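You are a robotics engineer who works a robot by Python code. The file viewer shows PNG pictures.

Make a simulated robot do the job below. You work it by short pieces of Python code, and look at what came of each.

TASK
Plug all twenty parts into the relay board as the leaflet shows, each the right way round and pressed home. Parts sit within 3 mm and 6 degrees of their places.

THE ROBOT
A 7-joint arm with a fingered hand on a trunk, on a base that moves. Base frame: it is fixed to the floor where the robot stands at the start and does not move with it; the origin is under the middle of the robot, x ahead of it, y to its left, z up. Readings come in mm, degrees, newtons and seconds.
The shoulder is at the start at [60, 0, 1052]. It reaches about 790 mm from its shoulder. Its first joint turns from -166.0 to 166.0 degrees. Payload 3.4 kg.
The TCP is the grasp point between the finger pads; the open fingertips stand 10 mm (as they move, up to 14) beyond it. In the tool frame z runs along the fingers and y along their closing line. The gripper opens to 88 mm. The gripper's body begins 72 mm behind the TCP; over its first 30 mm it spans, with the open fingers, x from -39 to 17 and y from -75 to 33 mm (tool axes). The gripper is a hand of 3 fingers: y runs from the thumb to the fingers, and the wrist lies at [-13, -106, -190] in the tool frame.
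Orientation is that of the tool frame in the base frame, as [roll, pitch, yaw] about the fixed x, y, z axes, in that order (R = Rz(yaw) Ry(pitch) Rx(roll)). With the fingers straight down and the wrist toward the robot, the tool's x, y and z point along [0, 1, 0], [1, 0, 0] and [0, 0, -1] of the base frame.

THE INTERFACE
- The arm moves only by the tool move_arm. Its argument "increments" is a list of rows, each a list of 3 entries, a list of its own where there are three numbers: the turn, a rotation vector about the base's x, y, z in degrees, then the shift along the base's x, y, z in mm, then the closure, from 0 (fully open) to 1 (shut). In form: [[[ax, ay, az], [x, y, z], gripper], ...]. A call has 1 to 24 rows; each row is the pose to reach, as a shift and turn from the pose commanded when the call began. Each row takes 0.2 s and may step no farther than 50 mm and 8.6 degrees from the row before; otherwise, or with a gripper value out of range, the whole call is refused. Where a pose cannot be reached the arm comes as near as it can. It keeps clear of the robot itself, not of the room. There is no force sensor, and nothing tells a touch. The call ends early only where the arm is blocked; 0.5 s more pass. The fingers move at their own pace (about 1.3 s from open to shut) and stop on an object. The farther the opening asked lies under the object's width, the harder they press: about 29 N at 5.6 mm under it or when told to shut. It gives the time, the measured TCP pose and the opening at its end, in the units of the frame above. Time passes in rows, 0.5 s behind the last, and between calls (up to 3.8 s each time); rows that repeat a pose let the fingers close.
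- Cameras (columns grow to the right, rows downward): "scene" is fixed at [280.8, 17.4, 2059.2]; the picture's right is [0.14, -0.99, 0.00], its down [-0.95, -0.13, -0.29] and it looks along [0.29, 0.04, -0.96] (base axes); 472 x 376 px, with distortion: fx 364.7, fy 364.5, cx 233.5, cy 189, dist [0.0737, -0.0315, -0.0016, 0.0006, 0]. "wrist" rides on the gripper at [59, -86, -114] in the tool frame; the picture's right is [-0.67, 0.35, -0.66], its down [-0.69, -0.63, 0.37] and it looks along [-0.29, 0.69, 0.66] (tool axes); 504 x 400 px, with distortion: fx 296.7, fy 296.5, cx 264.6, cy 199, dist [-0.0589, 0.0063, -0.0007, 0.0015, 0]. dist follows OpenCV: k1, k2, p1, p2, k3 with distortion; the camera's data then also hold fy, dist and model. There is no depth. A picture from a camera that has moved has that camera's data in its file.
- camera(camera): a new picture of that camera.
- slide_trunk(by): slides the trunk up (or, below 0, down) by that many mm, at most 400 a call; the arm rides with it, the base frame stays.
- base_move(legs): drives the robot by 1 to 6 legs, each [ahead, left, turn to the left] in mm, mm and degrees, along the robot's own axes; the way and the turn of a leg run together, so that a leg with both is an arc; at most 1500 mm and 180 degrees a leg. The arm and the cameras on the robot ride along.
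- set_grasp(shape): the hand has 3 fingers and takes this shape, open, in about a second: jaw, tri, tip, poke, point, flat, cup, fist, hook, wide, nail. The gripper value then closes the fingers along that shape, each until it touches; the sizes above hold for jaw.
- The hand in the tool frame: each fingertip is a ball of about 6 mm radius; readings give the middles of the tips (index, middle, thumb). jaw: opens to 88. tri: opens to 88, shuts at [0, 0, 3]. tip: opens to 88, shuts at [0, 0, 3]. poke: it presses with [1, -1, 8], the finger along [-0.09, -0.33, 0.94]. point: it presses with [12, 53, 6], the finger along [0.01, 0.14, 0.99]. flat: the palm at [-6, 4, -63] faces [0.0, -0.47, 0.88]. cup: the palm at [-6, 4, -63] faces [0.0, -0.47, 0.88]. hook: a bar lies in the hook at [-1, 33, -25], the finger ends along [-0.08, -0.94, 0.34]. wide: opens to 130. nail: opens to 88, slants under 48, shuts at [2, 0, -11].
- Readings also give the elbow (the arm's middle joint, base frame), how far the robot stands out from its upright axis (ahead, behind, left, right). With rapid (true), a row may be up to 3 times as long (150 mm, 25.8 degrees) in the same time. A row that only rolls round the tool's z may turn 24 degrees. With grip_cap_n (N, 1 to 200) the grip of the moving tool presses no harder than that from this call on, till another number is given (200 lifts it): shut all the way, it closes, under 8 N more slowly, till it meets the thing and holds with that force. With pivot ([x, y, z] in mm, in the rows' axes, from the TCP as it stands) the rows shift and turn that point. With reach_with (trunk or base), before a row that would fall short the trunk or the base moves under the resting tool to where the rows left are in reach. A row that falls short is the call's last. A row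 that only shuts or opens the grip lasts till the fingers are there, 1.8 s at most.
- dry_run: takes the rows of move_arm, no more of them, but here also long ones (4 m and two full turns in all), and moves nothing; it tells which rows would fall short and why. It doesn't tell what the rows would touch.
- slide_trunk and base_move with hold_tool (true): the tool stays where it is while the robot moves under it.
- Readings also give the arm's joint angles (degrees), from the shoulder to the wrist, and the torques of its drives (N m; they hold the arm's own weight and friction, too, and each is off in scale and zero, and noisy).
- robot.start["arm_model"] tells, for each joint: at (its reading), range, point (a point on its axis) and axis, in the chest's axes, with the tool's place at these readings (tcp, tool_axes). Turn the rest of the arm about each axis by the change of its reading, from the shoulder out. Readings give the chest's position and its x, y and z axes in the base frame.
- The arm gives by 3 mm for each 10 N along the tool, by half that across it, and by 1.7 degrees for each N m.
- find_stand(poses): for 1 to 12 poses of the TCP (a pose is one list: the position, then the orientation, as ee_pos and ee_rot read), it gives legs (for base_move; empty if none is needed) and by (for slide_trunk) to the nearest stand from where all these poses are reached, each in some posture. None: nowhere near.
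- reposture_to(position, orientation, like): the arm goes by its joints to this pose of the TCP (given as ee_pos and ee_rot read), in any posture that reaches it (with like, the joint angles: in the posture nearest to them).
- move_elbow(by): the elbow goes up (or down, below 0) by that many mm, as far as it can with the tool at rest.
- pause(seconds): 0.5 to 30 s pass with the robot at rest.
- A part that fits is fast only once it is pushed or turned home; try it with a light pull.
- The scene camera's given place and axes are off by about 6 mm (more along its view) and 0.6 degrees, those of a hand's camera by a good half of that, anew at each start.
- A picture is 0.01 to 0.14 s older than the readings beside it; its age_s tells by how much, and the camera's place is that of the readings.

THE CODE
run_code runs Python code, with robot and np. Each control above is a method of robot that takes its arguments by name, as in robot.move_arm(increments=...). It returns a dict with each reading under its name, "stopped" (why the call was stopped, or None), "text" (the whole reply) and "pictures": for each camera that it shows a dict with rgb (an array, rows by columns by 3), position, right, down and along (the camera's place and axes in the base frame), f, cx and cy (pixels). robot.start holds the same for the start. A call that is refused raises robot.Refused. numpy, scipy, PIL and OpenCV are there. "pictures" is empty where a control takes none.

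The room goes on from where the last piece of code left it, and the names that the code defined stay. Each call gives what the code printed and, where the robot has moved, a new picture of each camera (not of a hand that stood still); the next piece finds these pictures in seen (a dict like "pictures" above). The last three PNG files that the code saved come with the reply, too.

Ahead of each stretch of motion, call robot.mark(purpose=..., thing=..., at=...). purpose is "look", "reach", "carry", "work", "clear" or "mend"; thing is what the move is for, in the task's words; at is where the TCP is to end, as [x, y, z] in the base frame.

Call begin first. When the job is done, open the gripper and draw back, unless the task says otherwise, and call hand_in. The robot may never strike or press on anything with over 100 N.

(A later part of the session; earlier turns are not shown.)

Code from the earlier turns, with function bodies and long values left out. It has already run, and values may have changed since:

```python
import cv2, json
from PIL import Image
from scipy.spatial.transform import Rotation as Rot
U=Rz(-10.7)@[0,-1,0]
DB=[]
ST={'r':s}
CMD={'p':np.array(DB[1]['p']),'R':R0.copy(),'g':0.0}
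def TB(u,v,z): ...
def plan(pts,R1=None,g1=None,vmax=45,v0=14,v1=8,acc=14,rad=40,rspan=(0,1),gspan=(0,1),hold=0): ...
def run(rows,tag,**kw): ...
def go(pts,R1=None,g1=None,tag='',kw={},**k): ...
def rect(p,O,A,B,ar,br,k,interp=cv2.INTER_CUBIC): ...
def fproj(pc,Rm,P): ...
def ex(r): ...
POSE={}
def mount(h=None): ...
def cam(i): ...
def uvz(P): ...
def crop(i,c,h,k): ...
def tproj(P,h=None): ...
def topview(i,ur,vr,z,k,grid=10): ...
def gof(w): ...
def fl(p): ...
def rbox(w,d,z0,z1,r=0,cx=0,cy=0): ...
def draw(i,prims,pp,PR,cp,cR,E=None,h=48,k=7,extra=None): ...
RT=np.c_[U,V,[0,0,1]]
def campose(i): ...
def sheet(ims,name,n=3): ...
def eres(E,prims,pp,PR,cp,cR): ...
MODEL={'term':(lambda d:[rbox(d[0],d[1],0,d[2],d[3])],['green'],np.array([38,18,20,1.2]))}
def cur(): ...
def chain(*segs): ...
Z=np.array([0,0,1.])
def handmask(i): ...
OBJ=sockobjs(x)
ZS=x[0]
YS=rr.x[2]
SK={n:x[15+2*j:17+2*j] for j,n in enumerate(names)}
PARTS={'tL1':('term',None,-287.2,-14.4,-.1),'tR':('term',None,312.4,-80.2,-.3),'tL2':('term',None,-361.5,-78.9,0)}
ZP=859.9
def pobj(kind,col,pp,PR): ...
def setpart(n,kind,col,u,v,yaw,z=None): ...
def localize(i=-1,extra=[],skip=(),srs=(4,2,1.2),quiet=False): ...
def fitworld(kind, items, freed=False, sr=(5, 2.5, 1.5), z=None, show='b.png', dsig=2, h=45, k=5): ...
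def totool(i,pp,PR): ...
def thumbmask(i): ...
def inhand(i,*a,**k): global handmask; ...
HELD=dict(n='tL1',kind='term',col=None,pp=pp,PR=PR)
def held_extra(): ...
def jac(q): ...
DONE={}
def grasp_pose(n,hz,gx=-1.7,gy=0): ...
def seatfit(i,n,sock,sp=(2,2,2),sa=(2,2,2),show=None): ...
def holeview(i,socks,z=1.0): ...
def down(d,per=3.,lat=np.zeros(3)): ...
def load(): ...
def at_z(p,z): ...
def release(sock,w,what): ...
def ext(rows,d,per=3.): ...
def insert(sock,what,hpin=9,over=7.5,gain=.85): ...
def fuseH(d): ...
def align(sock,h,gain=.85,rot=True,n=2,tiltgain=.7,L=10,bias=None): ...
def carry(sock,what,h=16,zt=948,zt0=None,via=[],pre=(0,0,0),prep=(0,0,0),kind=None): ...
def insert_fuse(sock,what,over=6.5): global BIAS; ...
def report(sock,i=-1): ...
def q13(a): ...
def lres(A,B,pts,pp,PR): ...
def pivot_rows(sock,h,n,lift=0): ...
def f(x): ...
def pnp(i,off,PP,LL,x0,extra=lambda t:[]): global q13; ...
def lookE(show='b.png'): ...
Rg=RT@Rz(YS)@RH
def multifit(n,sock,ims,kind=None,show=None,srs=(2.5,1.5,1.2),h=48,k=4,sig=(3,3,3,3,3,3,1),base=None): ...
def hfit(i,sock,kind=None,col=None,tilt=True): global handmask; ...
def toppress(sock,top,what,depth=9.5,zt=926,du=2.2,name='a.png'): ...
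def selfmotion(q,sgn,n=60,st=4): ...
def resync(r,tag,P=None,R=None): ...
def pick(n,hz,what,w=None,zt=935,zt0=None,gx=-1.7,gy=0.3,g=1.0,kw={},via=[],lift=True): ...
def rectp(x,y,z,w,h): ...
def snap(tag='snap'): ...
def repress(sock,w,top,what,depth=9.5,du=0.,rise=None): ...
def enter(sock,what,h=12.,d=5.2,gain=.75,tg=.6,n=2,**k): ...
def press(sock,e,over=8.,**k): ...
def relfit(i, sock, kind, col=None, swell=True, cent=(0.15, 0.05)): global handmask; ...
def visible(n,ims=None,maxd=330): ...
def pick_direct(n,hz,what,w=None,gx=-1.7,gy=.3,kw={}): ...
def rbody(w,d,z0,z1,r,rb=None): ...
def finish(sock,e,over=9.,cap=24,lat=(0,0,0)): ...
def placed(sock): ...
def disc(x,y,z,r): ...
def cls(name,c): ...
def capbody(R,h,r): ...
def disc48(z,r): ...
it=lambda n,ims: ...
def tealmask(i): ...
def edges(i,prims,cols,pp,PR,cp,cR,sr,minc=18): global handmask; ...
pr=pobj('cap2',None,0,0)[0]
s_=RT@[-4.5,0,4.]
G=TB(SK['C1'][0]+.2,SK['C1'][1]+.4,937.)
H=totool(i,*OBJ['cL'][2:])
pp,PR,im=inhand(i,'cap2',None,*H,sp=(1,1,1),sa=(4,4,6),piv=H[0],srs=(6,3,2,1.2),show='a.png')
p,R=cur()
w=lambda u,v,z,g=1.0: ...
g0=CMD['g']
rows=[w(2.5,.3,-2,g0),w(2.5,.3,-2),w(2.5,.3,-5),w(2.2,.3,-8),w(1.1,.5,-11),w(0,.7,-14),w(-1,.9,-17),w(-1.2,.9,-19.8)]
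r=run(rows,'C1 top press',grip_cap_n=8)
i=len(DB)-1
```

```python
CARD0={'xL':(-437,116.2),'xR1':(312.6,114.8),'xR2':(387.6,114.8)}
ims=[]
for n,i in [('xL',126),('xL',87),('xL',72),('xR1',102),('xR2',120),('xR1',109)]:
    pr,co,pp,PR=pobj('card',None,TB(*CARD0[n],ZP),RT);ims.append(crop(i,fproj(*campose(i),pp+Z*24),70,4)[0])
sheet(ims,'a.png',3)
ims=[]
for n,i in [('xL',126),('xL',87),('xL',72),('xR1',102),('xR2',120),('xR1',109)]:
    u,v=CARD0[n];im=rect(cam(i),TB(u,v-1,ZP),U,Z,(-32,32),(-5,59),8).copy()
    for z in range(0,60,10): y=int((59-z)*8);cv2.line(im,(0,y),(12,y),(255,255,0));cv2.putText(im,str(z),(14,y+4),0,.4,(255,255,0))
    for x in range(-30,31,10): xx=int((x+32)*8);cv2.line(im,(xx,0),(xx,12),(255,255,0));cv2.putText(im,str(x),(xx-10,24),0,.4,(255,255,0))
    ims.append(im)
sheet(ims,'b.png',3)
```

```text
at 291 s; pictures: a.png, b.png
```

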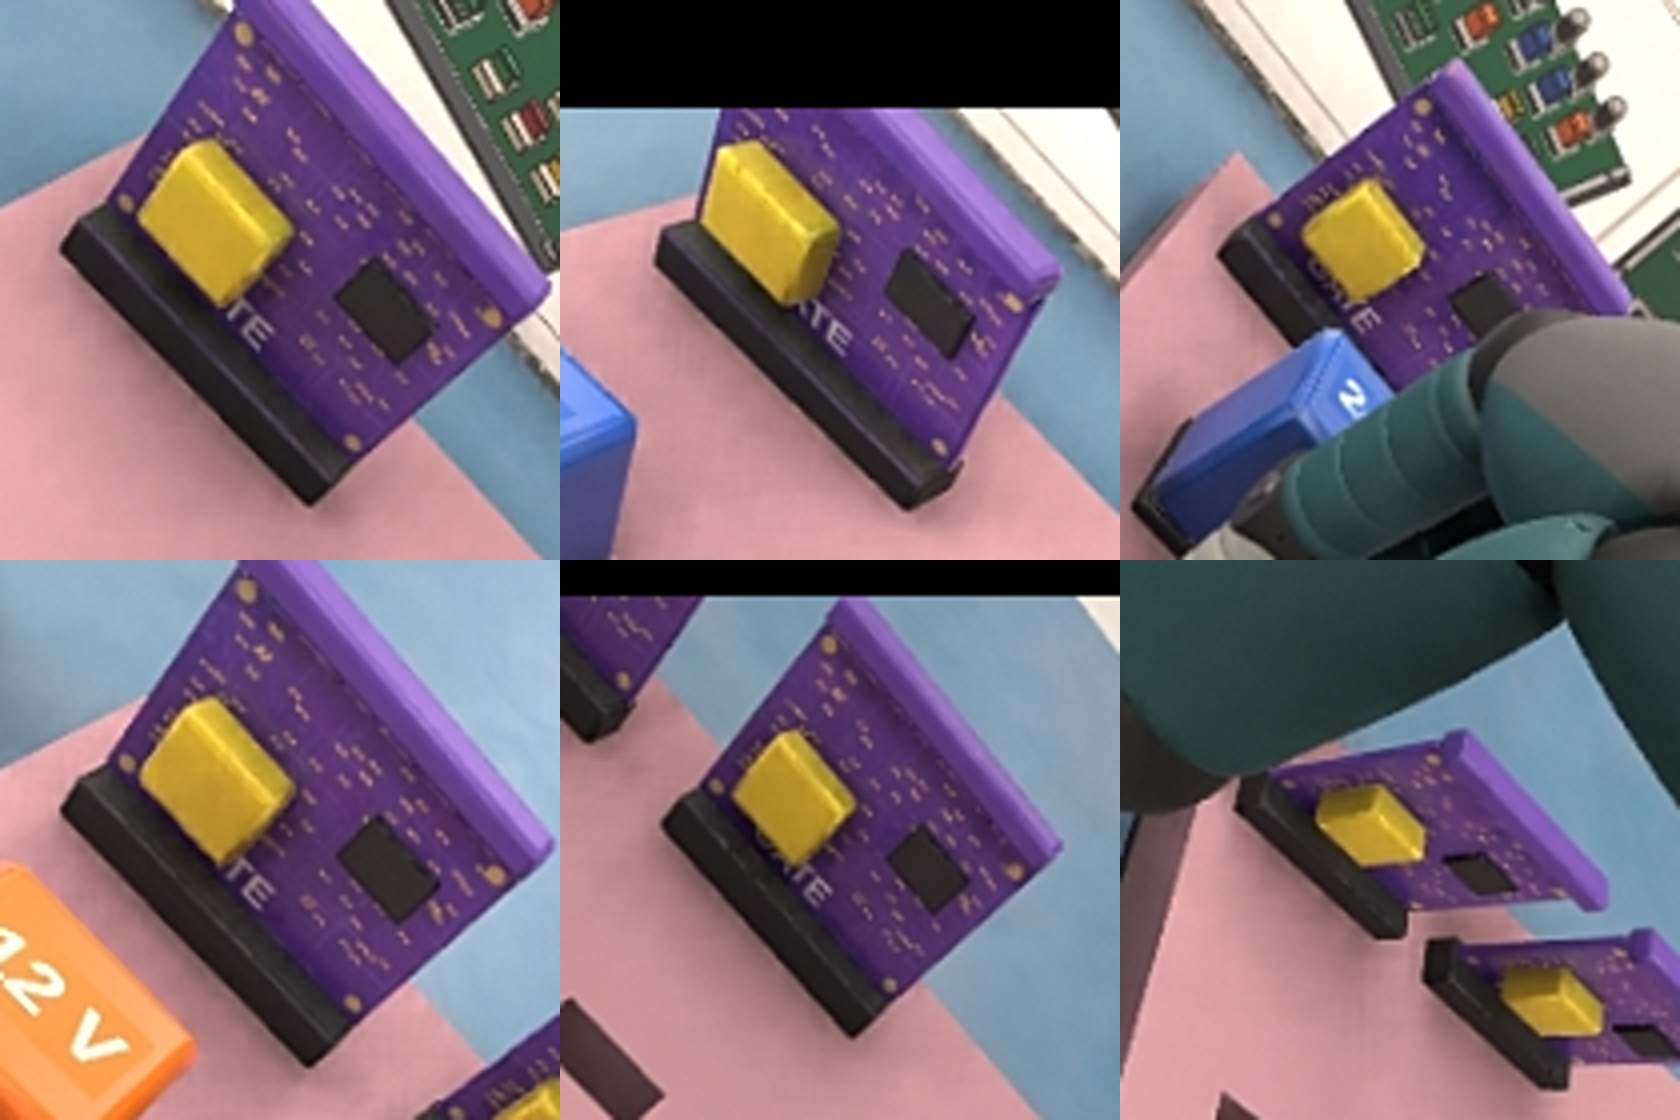

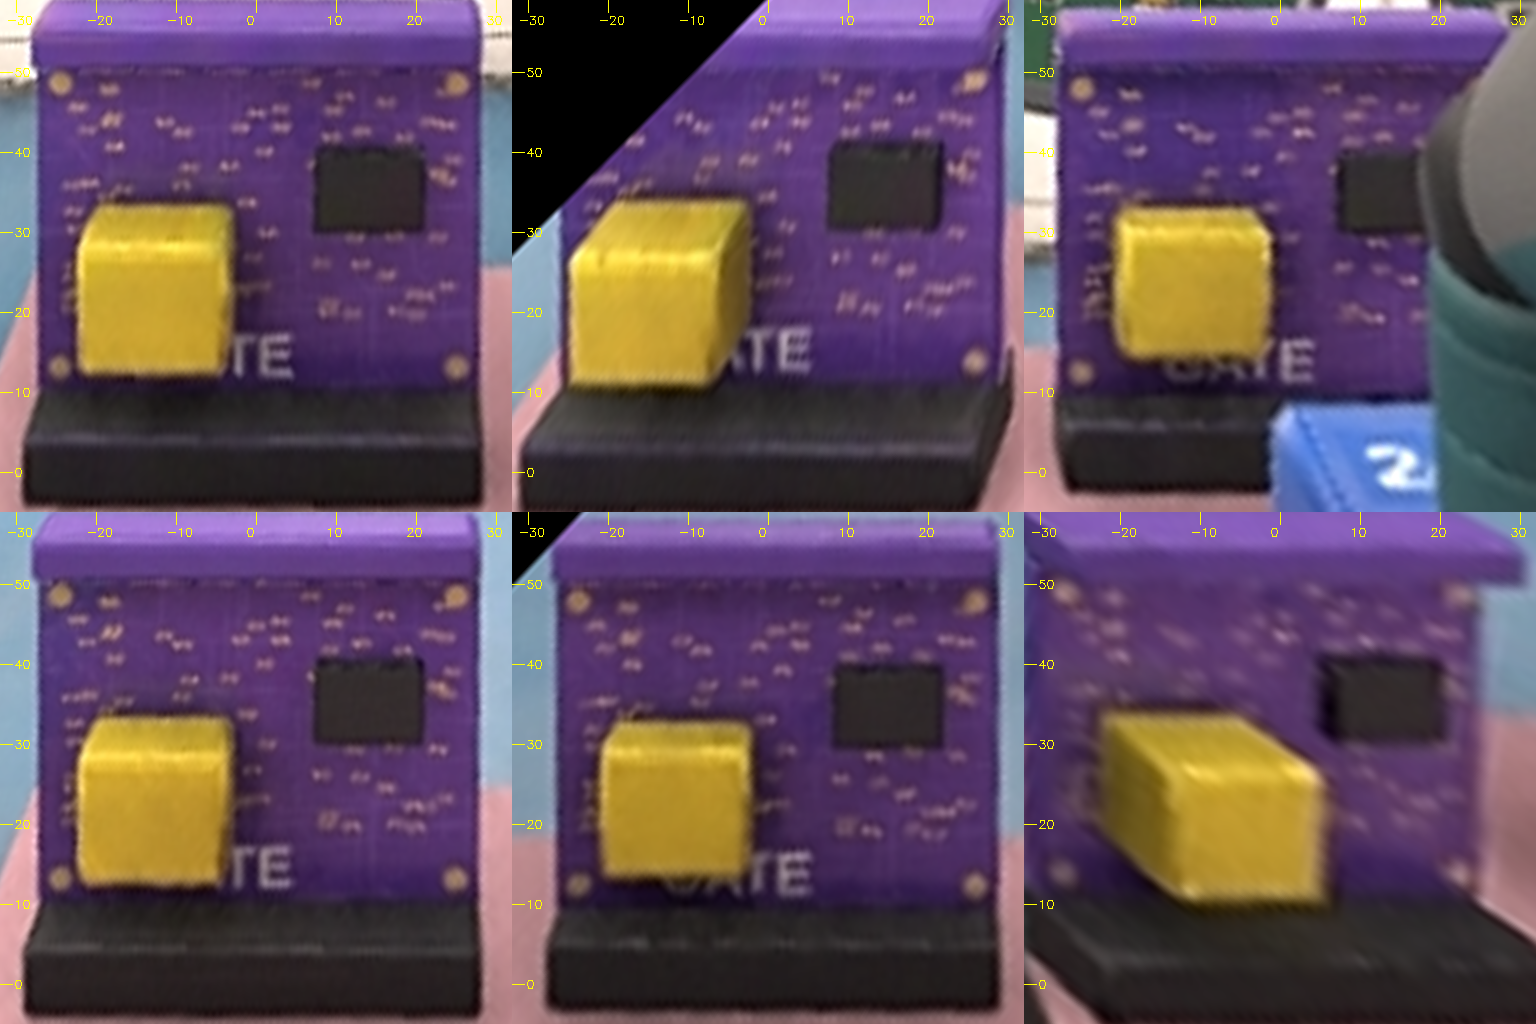

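```python
def cardm(d):
    bw,bd,bh,pw,py,tw,td,tz0,tz1,ty,yx,yw,yz0,yz1,yf,cx,cw,cz0,cz1=d
    return [rbox(bw,bd,0,bh,0),rbox(pw,1.6,bh,tz0,0,cy=py),rbox(tw,td,tz0,tz1,1.,cy=ty),
            rbox(yw,(py-.8+1.3)-yf,yz0,yz1,1.3,cx=yx,cy=((py-.8+1.3)+yf)/2),rbox(cw,1.5,cz0,cz1,0,cx=cx,cy=py-1.55)]
MODEL['card']=(cardm,['black','purple','purple','d_yellow','d_black'],np.array([56,11,8,54,1.3,55.5,5,50.3,55,1.3,-11.5,18,17,32.3,-7,14,13.7,30,39.3]))
fitworld('card',[('xL',None,*CARD0['xL'],0,[15,50,86,87,88,126]),('xR1',None,*CARD0['xR1'],0,[80,102,103,109,111,121]),('xR2',None,*CARD0['xR2'],0,[109,111,120])],freed=True,sr=(5,3,2,1.2),h=62,k=3)
```

```text
card dims [ 55.65  11.21   8.06  55.94   1.57  56.03   7.29  50.68  56.61   0.92 -12.2   17.75  16.85  31.74  -7.18  14.08  14.01  29.63  39.69] z 859.76 xL/15:142/0.19 xL/50:224/0.24 xL/86:150/0.22 xL/87:281/0.16 xL/88:110/0.26 xL/126:358/0.18 xR1/80:221/0.20 xR1/102:362/0.13 xR1/103:139/0.33 xR1/109:152/0.09 xR1/111:112/0.18 xR1/121:145/0.41 xR2/109:131/0.33 xR2/111:79/0.27 xR2/120:279/0.13
   xL [-437.01  116.55   -0.19]
   xR1 [312.66 115.02  -0.32]
   xR2 [388.51 114.75  -0.59]
at 291 s; pictures: b.png
```

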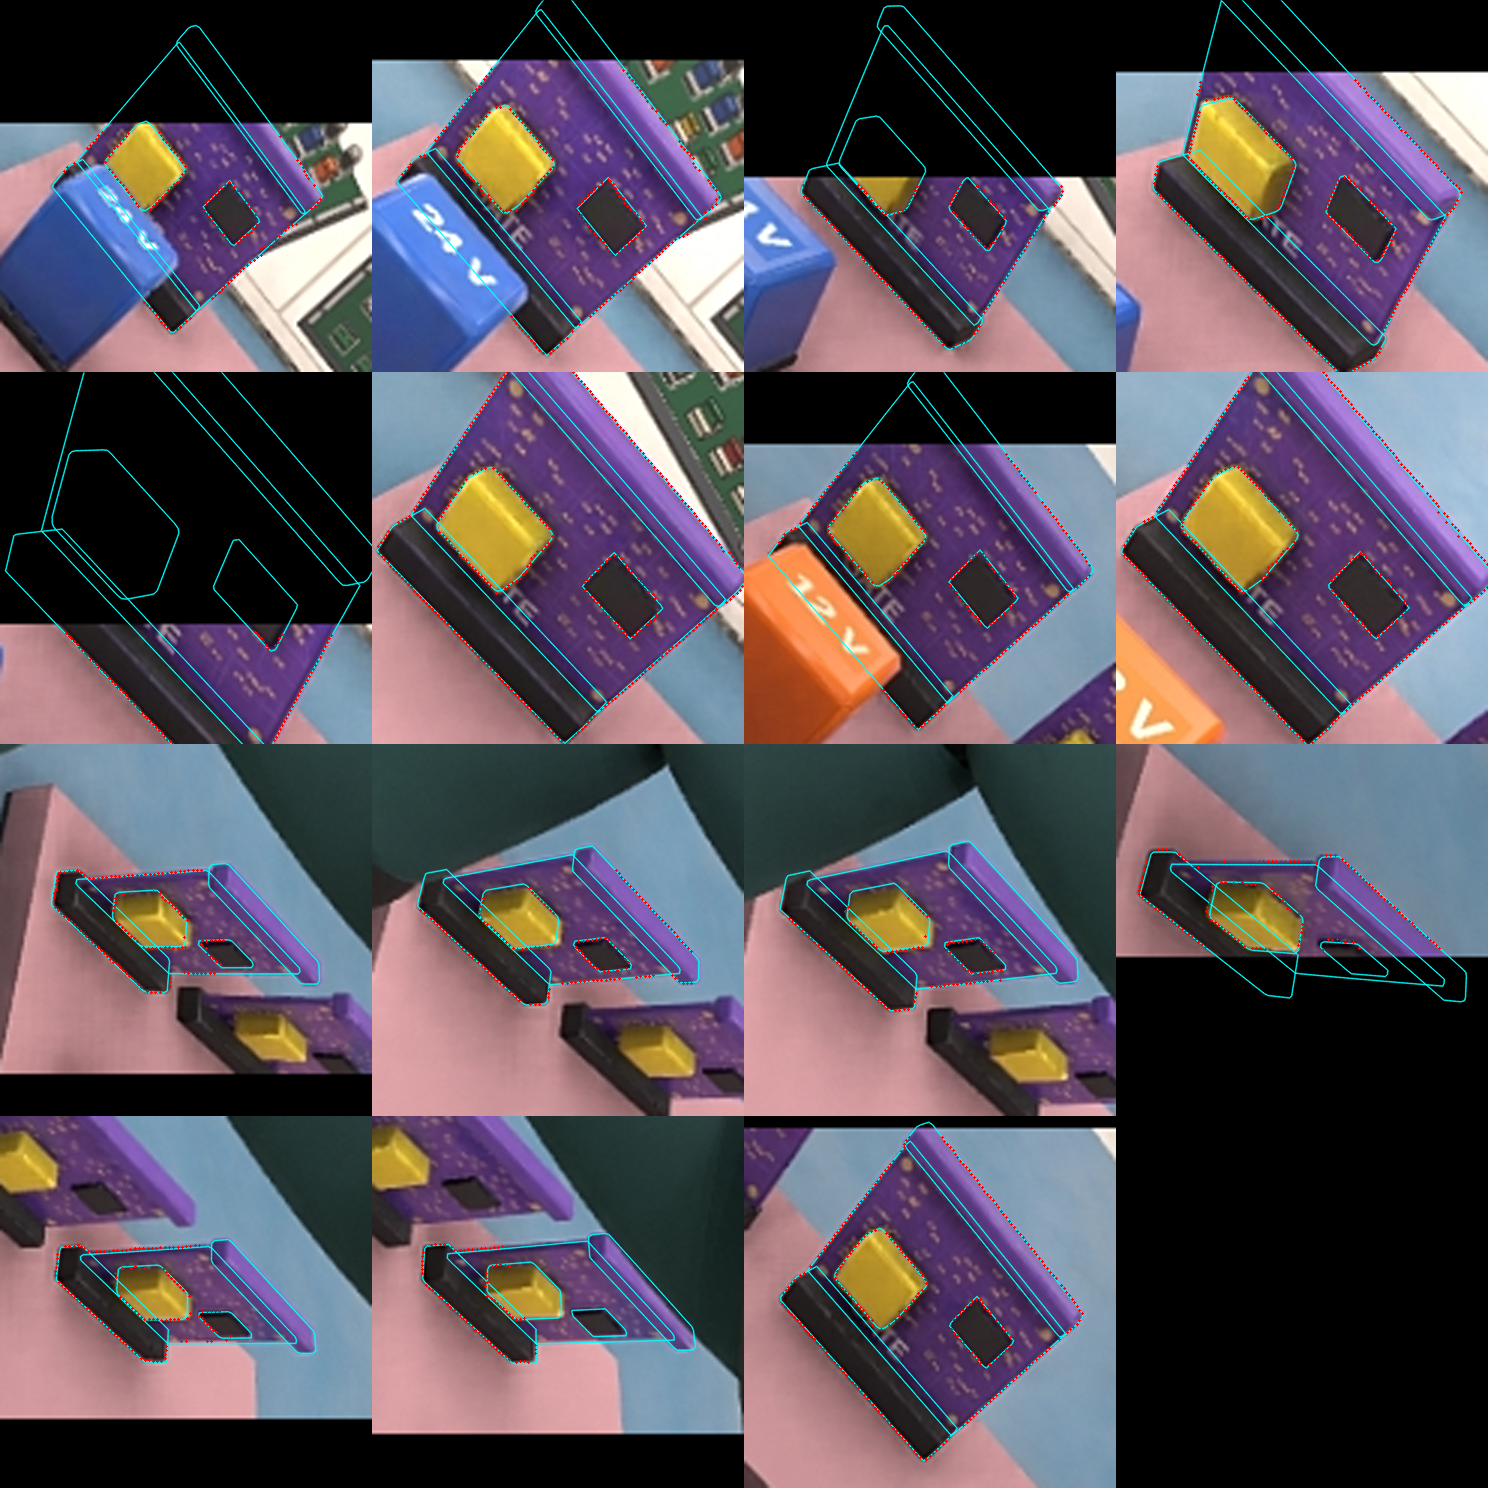

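```python
setpart('xR2','card',None,387.6,114.9,0);setpart('xR1','card',None,312.66,115.0,0);setpart('xL','card',None,-437.0,116.5,0)
OFF=RT@[-.4,1.5,-1.6]
P,R=grasp_pose('xL',45.2,-1.9,-2.3)
rows=chain(([at_z(CMD['p'],950),at_z(P-OFF,950),P-OFF],R,gof(26),dict(v0=10,acc=14,v1=3,rad=[22,28],hold=1,rspan=(.1,.8),gspan=(.25,.7))),(None,None,1.,{}))
print(robot.dry_run(increments=rows)['text'])
```

```text
every row is in reach
fingertips at the last pose, as now bent (base frame): [[799.0, 457.0, 904.0], [795.0, 444.0, 904.0], [793.0, 452.0, 905.0]]
at 291 s; pictures: scene, wrist
```

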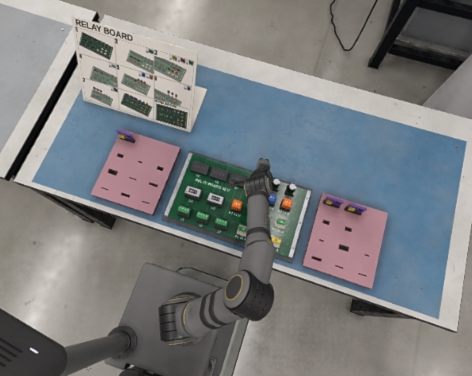

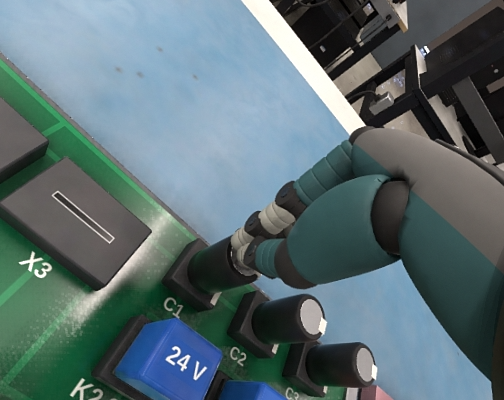

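```python
def approach(n,hz,what,w,zt=950,zt0=None,gx=-1.9,gy=-2.3,via=[]):
    P,R=grasp_pose(n,hz,gx,gy);robot.mark(purpose='reach',thing=what,at=fl(P));G=P-OFF
    rows=plan([at_z(CMD['p'],zt0 or zt)]+via+[at_z(G,zt),G],R,gof(w),v0=10,acc=14,v1=3,rad=[20]+[50]*len(via)+[24],rspan=(.1,.8),gspan=(.25,.7))
    t=robot.dry_run(increments=rows)['text'];assert t.startswith('every row'),t
    r=run(rows,'around '+n);EE=localize(-1,srs=(6,3,2,1.2));print('load',load(),'err',RT.T@(cur()[0]-P));i=len(DB)-1
    Image.fromarray(draw(i,*OBJ[n][:1],*OBJ[n][2:],*campose(i),EE.get(n),h=80,k=5)).save('a.png');return P
Pg=approach('xL',45.2,'card X1',26,zt0=952)
```

```text
135 around xL t 295.6 pos [795.2, 451.9, 908.0] rot [179.9, 0.0, 79.0] open 24.1 q [-32.1, 70.7, 45.2, 37.2, -77.0, 64.8, 68.4] stopped None
   rows 15 meas-cmd [-1.48 -1.2   1.3 ] cam-cmd [-0.62 -1.34 -0.37] rot [-0.02 -0.1  -0.28] tq [0.56, -13.99, 2.16, -3.65, -0.31, -0.22, 0.06]
loc 135 d [ 0.94  1.04 -0.19 -0.05 -0.02  0.02] uvz [-438.26  117.24  906.98] rot [ 0.13 -0.05 -0.07] xL:182/0.24
load [ 0.24 -0.06  0.28] err [ 0.64 -1.56  1.88]
at 296 s; pictures: scene, wrist, a.png
```

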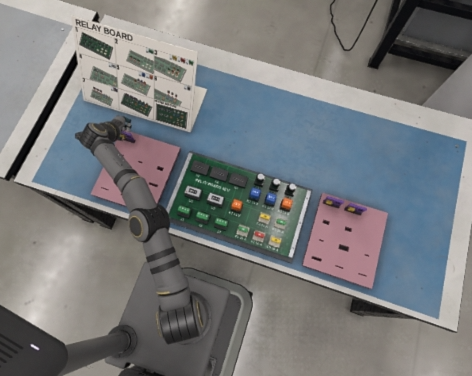

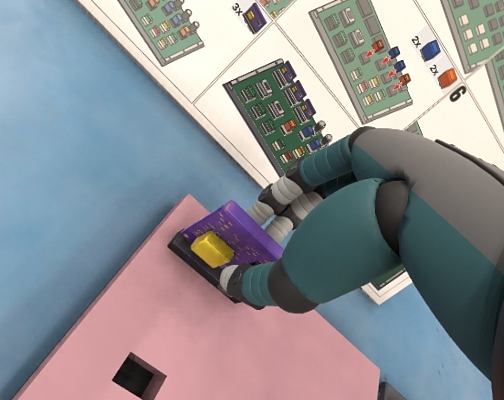

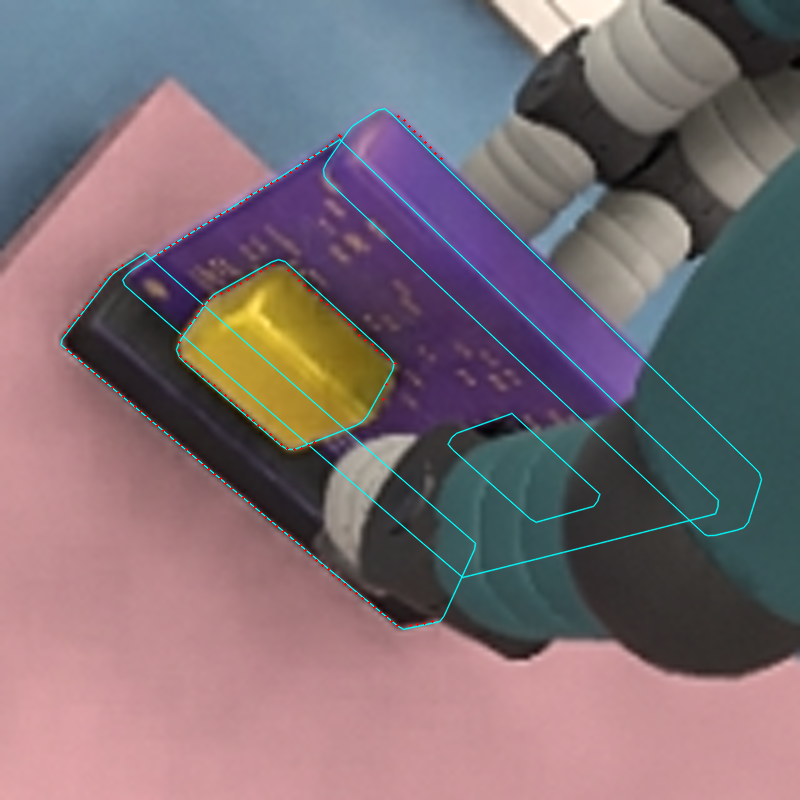

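```python
def closeon(n,P,cap=10,gain=(.7,.8,.9)):
    d=RT@(RT.T@(P-cur()[0])*gain);d=list(map(float,d));g0=CMD['g']
    rows=([[[0,0,0],d,g0]] if np.linalg.norm(d)>.9 else [])
    rows.append([[0,0,0],d if rows else [0,0,0],1.0])
    r=run(rows,'grip '+n,grip_cap_n=cap);print(r['fingertips'])
    kind,col=PARTS[n][:2];i=len(DB)-1;localize(i,skip=[n]);H=totool(i,*OBJ[n][2:]);print('H0',H[0])
    pp,PR,im=inhand(i,kind,col,*H,sp=(1,1.5,.7),sa=(2.5,1,2.5),srs=(6,3,2,1.2));HELD.update(n=n,kind=kind,col=col,pp=pp,PR=PR,H0=H);OBJ.pop(n)
    Image.fromarray(draw(i,pobj(kind,col,0,0)[0],pp,PR,*mount(),h=80,k=5)).save('c.png');print(load())
closeon('xL',Pg)
```

```text
136 grip xL t 297.5 pos [798.0, 452.1, 905.3] rot [179.9, 0.0, 79.0] open 0.0 q [-32.5, 71.3, 45.1, 36.0, -77.0, 64.7, 67.9] stopped None
   rows 2 meas-cmd [ 0.01 -1.2   0.29] cam-cmd [-0.06 -1.23 -1.13] rot [-0.02 -0.1  -0.28] tq [-0.25, -14.08, 2.4, -3.41, -0.16, -0.12, 0.03]
[[5.7, 6.3, 3.5], [-10.0, 6.0, 2.9], [0.2, -3.8, 2.4]]
loc 136 d [0. 0. 0. 0. 0. 0.] uvz [-437.75  118.76  904.59] rot [ 0.1  -0.02 -0.13] 
H0 [-0.75 -2.33 44.68]
inhand 136 d [-0.75  0.68 -0.25  3.1   0.56 -0.15] sd [0.1  0.22 0.28 0.17 0.14 0.15] base at [-1.1  -3.9  44.26] n 239 med 0.13
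[ 1.2   0.2  -0.42]
at 298 s; pictures: scene, wrist, c.png
```

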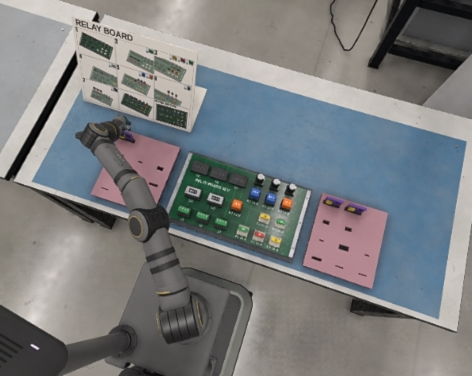

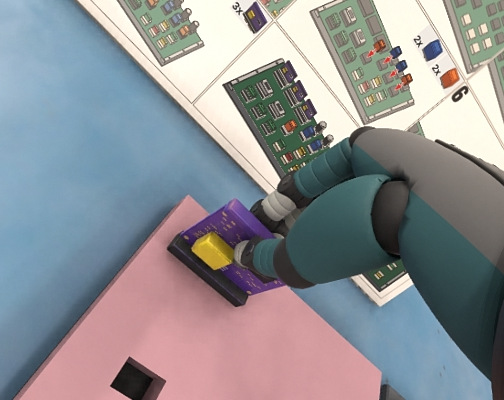

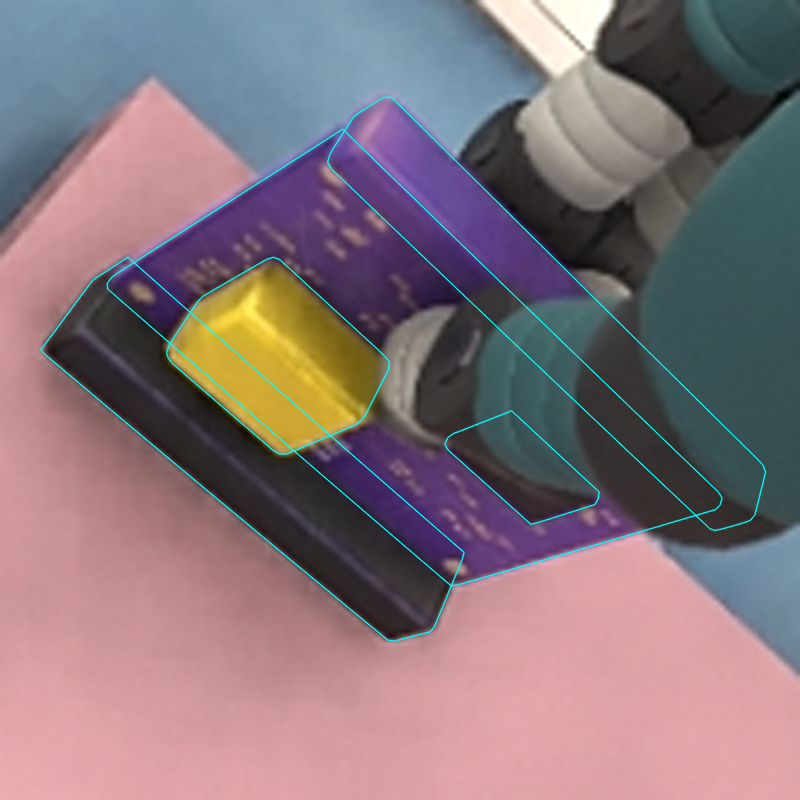

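```python
pre=Rot.from_matrix(HELD['PR']@HELD['H0'][1].T).as_rotvec(degrees=True);BIAS=np.array([0,.4,0])
def look(sock,upd=True,**k):
    i=len(DB)-1
    pp,PR,im=inhand(i,HELD['kind'],HELD['col'],HELD['pp'],HELD['PR'],**k)
    if upd: HELD.update(pp=pp,PR=PR)
    EE=localize(i,held_extra());out=report(sock)
    im=draw(i,pobj(HELD['kind'],HELD['col'],0,0)[0],pp,PR,*mount(),h=77,k=5)
    c=tproj(pp);a,off=crop(i,c+[-3,0],55,7)
    Image.fromarray(np.hstack([im,a])).save('a.png');return out
e,a=carry('X1','card X1',h=16,zt=958,zt0=950,pre=pre);print(load(),ST['r']['fingertips'])
sheet(holeview(len(DB)-1,['X1','X2'],.8),'b.png',2)
```

```text
137 hover X1 t 300.3 pos [720.9, 177.1, 942.2] rot [176.8, 0.5, 78.9] open 0.8 q [27.5, 27.0, 54.5, 110.8, -76.2, 33.4, 77.0] stopped None
   rows 11 meas-cmd [-1.3  -0.78  2.45] cam-cmd [-2.44 -0.59  0.77] rot [ 0.07 -0.01  0.04] tq [0.47, -7.34, 2.26, -4.15, -0.28, -0.2, 0.06]
inhand 137 d [-0.67  0.54 -0.67 -0.13 -1.85  2.35] sd [0.1  0.25 0.3  0.19 0.19 0.18] base at [-2.94 -3.34 43.54] n 160 med 0.15
loc 137 d [ 1.12  0.5  -0.63 -0.01 -0.05 -0.05] uvz [-153.92   94.52  940.73] rot [ 3.26 -0.51 -0.28] C1:23/0.14 X1:114/0.12 X2:82/0.26 X3:45/0.22 cL:46/0.16
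  part-socket X1 [ 1.71  0.56 17.93] tip [2.   0.59] tilt/yaw [ 0.2  -1.65 -2.43]
   h if centred 19.97
[ 0.32 -0.7   0.98] [[5.7, 5.6, 3.4], [-10.2, 5.1, 3.2], [0.3, -5.5, 1.8]]
at 300 s; pictures: scene, wrist, a.png, b.png
```

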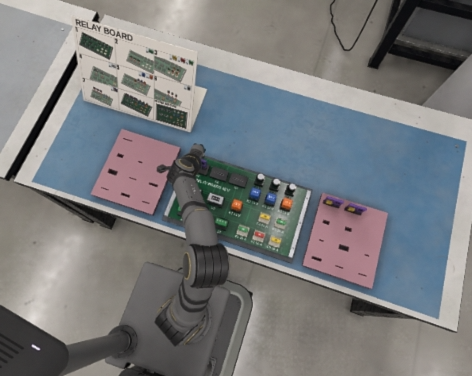

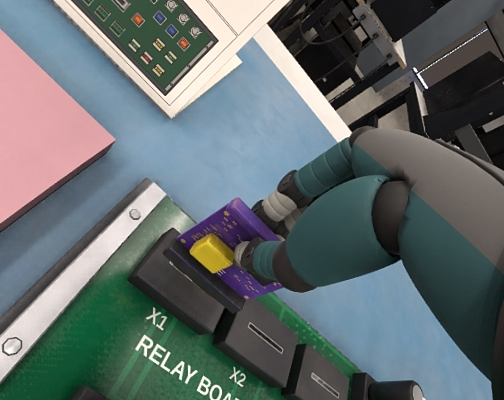

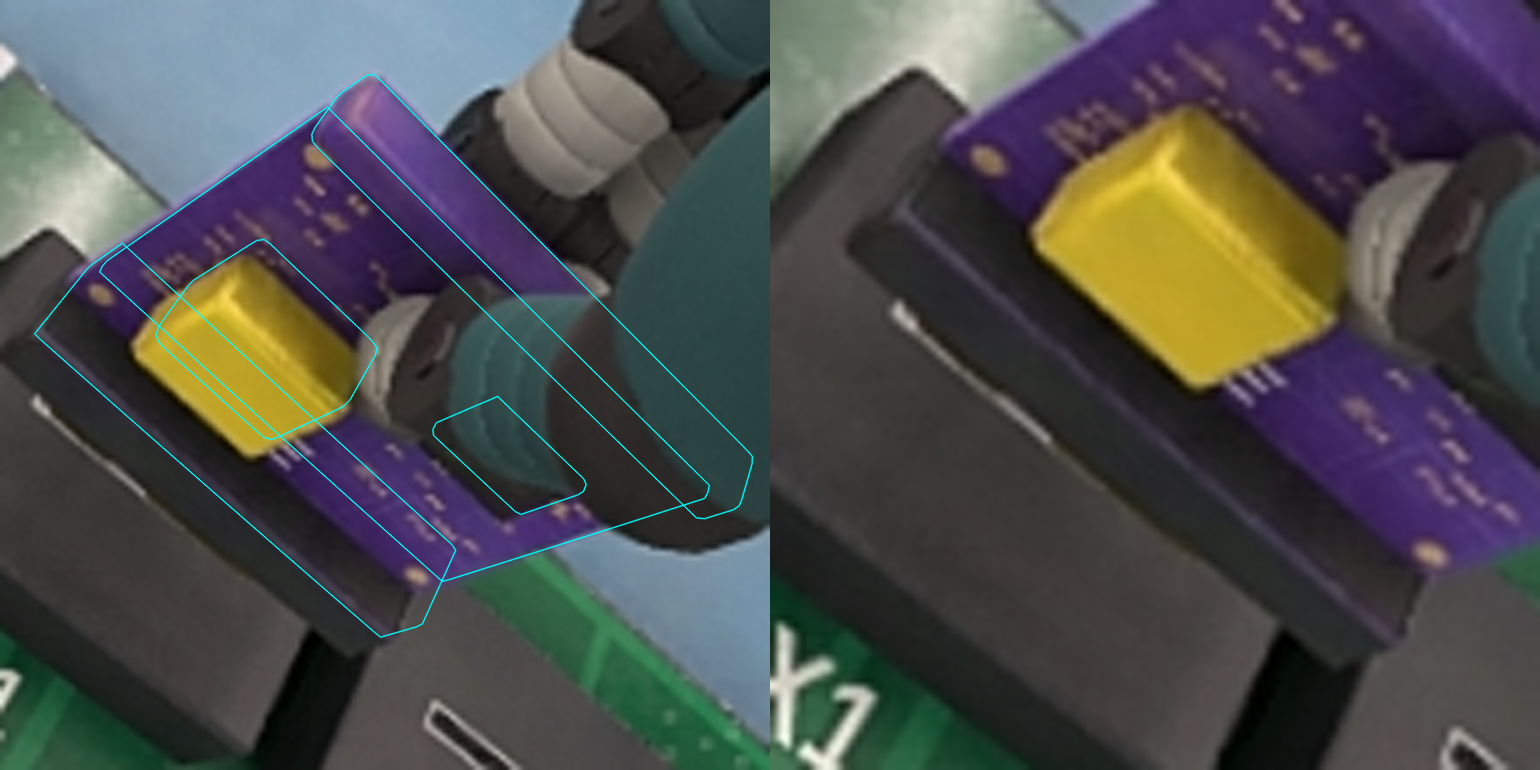

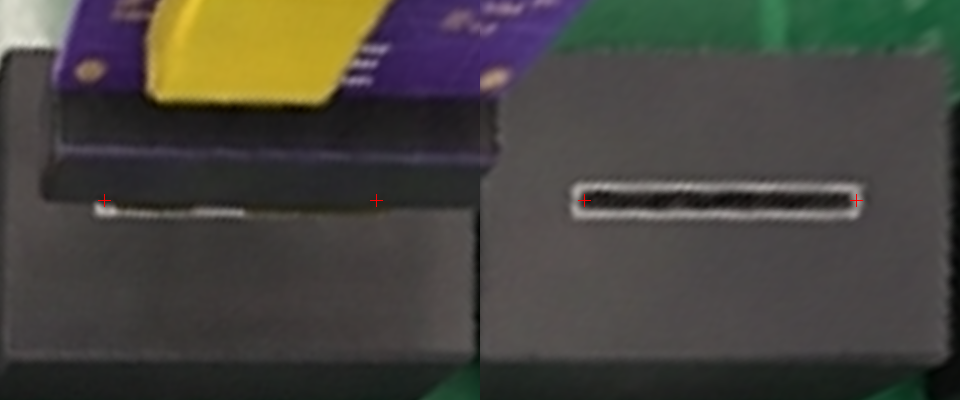

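```python
def robustfit(i,pp0,PR0,cands,show='a.png',sp=(1.5,1.5,1.),sa=(4,3,4)):
    best=None;pr,co,_,_=pobj(HELD['kind'],HELD['col'],0,0);piv=np.array([0,0,3.]);global handmask
    for c in cands:
        Rr=ex(c);pp,PR,im=inhand(i,HELD['kind'],HELD['col'],piv+Rr@(pp0-piv),Rr@PR0,sp=sp,sa=sa,srs=(5,3,2,1.2),quiet=True)
        sv=handmask;handmask=thumbmask
        try: E=edges(i%len(DB),pr,co,pp,PR,*mount(),1.2)
        finally: handmask=sv
        sc=(np.abs(eres(E,pr,pp,PR,*mount()))<.4).sum();print(c,sc,pp,Rot.from_matrix(PR@HELD['H0'][1].T).as_rotvec(degrees=True))
        if best is None or sc>best[0]: best=(sc,pp,PR)
    HELD.update(pp=best[1],PR=best[2])
robustfit(137,HELD['pp'],HELD['PR'],[(0,0,0),(3,0,0),(6,0,0),(5,2,-2),(8,2,0)]);e,a=look('X1',sp=(1,1,1),sa=(2,2,2),srs=(2,1.2))
```

```text
(0, 0, 0) 135 [-2.94 -2.77 42.  ] [ 0.74 -1.67  2.33]
(3, 0, 0) 138 [-2.66 -3.75 42.63] [ 2.49 -1.18  2.13]
(6, 0, 0) 177 [-0.44 -8.99 43.42] [ 9.79  1.72 -0.33]
(5, 2, -2) 177 [-0.43 -8.99 43.4 ] [ 9.78  1.73 -0.35]
(8, 2, 0) 177 [-0.44 -8.99 43.42] [ 9.79  1.73 -0.34]
inhand 137 d [ 0.   -0.   -0.   -0.    0.01 -0.01] sd [0.1  0.24 0.3  0.22 0.14 0.17] base at [-0.43 -8.99 43.41] n 242 med 0.25
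loc 137 d [ 1.11  0.5  -0.61 -0.   -0.05 -0.05] uvz [-153.91   94.51  940.76] rot [ 3.26 -0.51 -0.28] C1:23/0.14 X1:109/0.12 X2:81/0.26 X3:45/0.22 cL:46/0.15
  part-socket X1 [-0.83 -5.08 17.75] tip [-1.06 -6.23] tilt/yaw [-6.62  1.28  0.23]
   h if centred 10.83
at 300 s; pictures: a.png
```

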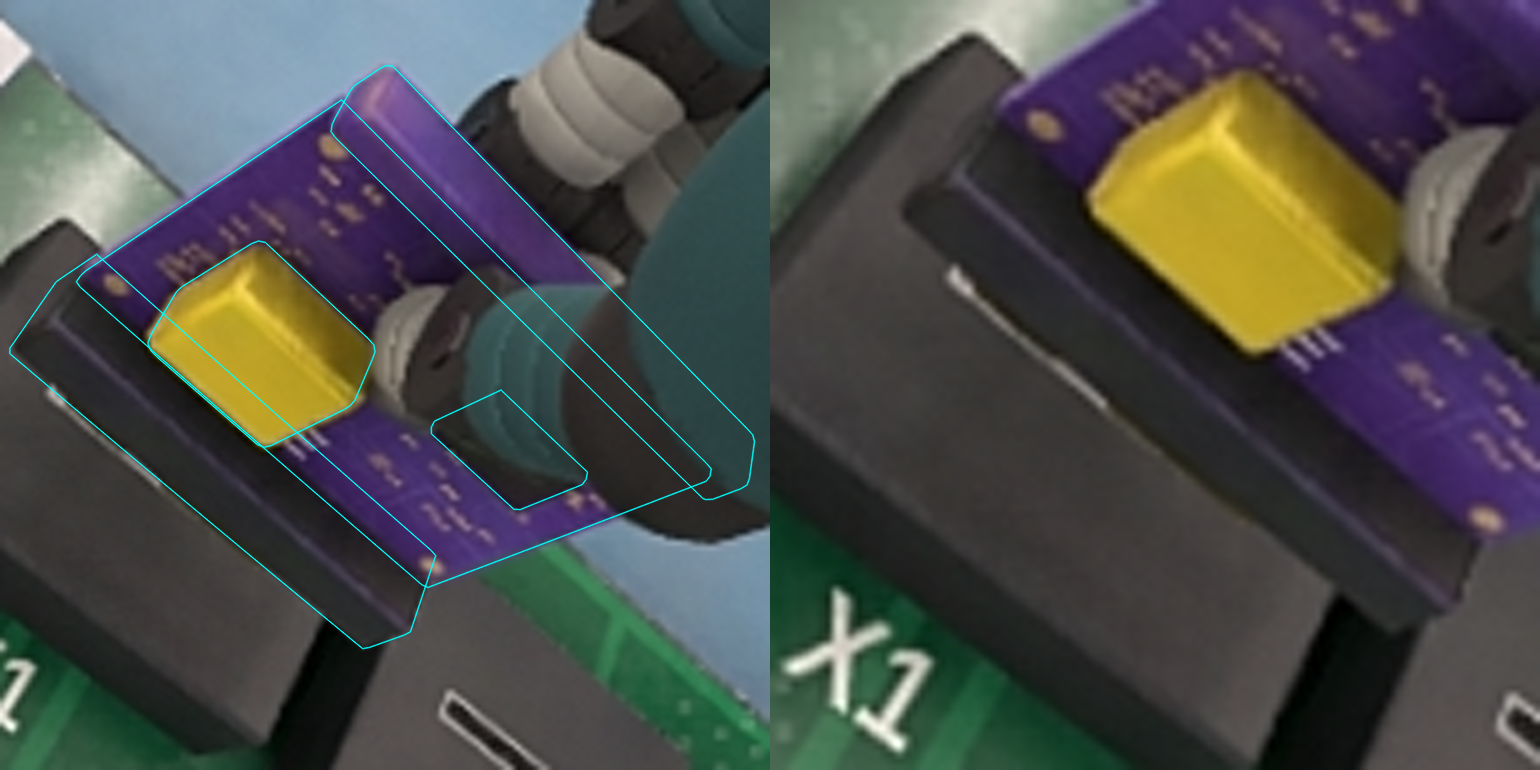

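```python
i=137;p,R=POSE[i];B0=p+R@HELD['pp'];Rp=R@HELD['PR'];ims=[]
for y0 in (-.6,.8):
    im=rect(cam(i),B0+Rp@[0,y0,0],Rp[:,0],Rp[:,2],(-32,32),(-16,6),22).astype('f4');im=np.clip((im/110)**.8*255,0,255).astype('u1').copy()
    for z in range(-14,6,2): y=int((6-z)*22);cv2.line(im,(0,y),(14,y),(255,255,0));cv2.putText(im,str(z),(16,y+4),0,.45,(255,255,0))
    for x in range(-30,31,5): xx=int((x+32)*22);cv2.line(im,(xx,470),(xx,484),(255,255,0));cv2.putText(im,str(x),(xx-10,465),0,.45,(255,255,0))
    ims.append(im)
sheet(ims,'a.png',1)
```

```text
at 300 s; pictures: a.png
```

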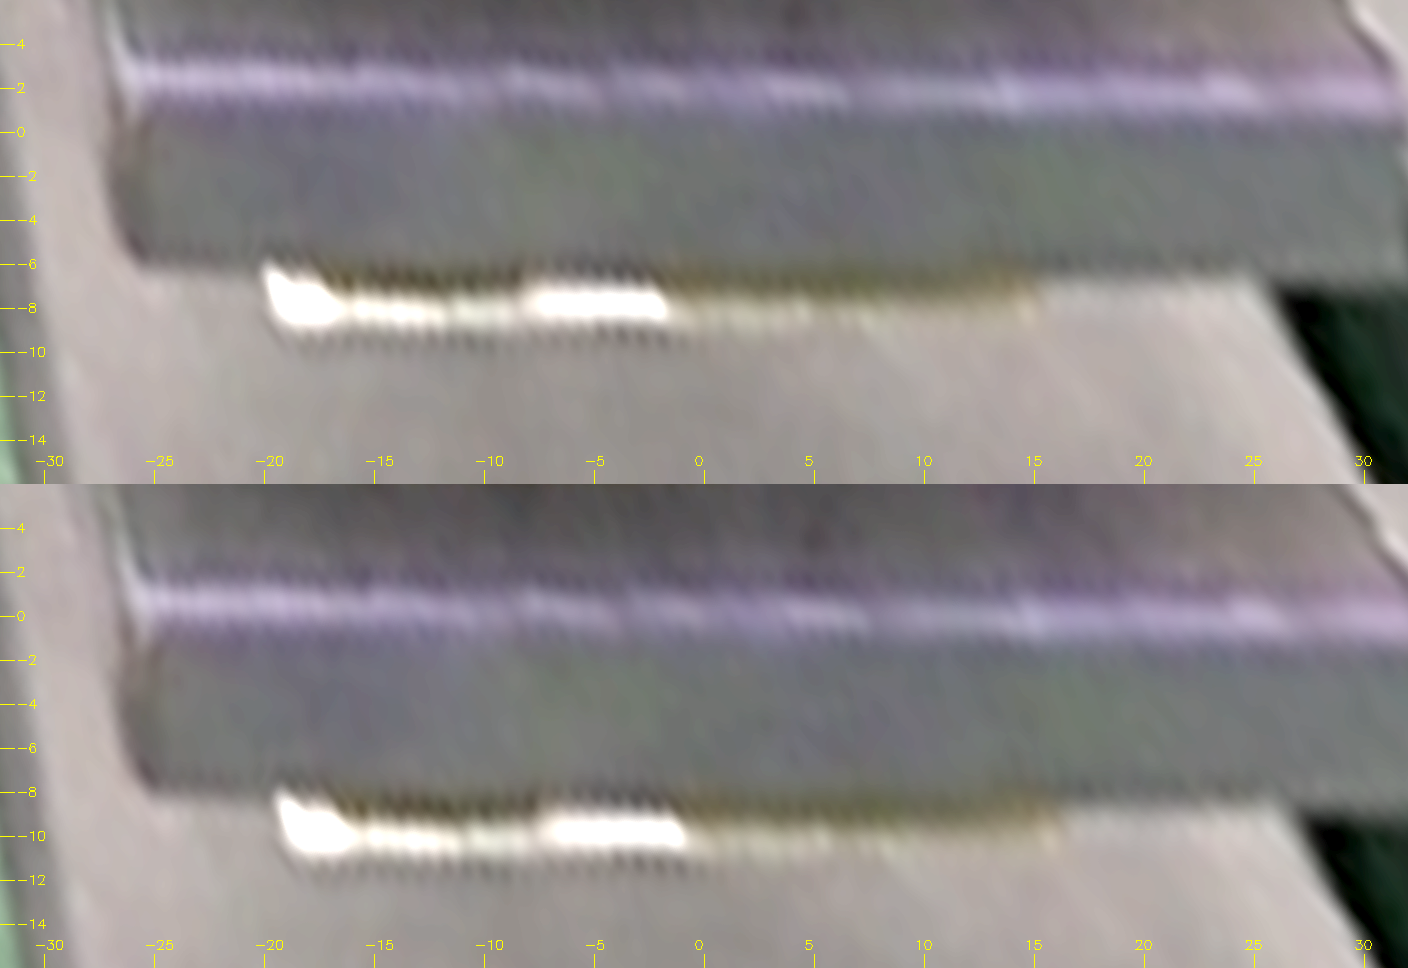

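```python
BIAS=np.array([-.2,-1.0,0])
rows=align('X1',14.,gain=.9,n=3,tiltgain=1.);t=robot.dry_run(increments=rows)['text'];assert t.startswith('every row'),t
r=run(rows,'X1 align');robustfit(-1,HELD['pp'],HELD['PR'],[(0,0,0),(3,0,0),(-3,0,0)]);e,a=look('X1',sp=(1,1,.5),sa=(2,2,2),srs=(2,1.2));print(load(),r['fingertips'])
def slotview(sock,i=-1,name='b.png'):
    i=i%len(DB);c=SK[sock];im=topview(i,(c[0]-32,c[0]+32),(c[1]-12,c[1]+12),ZS+.8,20,0).astype('f4');im=np.clip((im/150)**.8*255,0,255).astype('u1').copy()
    cv2.rectangle(im,(int((32-18.3)*20),int((12-2)*20)),(int((32+17.3)*20),int((12+2)*20)),(255,0,0),1);Image.fromarray(im).save(name)
slotview('X1')
```

```text
138 X1 align t 301.6 pos [719.9, 178.7, 938.5] rot [170.0, 1.7, 78.8] open 0.4 q [23.0, 23.5, 49.6, 116.5, -93.7, 31.2, 96.5] stopped None
   rows 3 meas-cmd [-0.87  0.12  2.06] cam-cmd [-0.91  0.44  0.58] rot [ 0.04 -0.18  0.31] tq [0.06, -7.18, 1.89, -4.25, -0.25, 0.17, 0.06]
(0, 0, 0) 184 [-1.85 -8.86 43.55] [ 9.23 -0.45  0.39]
(3, 0, 0) 183 [-1.85 -8.86 43.54] [ 9.23 -0.44  0.39]
(-3, 0, 0) 183 [-1.84 -8.87 43.52] [ 9.2  -0.44  0.39]
inhand 138 d [ 0.   -0.   -0.   -0.01  0.01  0.01] sd [0.09 0.21 0.26 0.2  0.14 0.17] base at [-1.85 -8.86 43.55] n 242 med 0.25
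loc 138 d [ 0.46  0.5  -0.3   0.04 -0.05 -0.05] uvz [-155.35   93.12  937.46] rot [10.07 -1.75 -0.25] C1:16/0.21 X1:106/0.09 X2:85/0.18 X3:41/0.20 cL:44/0.31
  part-socket X1 [ 0.12 -1.09 13.95] tip [ 0.49 -0.96] tilt/yaw [ 0.76 -2.1  -0.68]
   h if centred 12.93
[-0.68 -0.57  1.02] [[4.7, 4.2, 2.8], [-8.5, 5.2, 3.3], [0.3, -5.5, 1.8]]
at 302 s; pictures: scene, wrist, a.png, b.png
```

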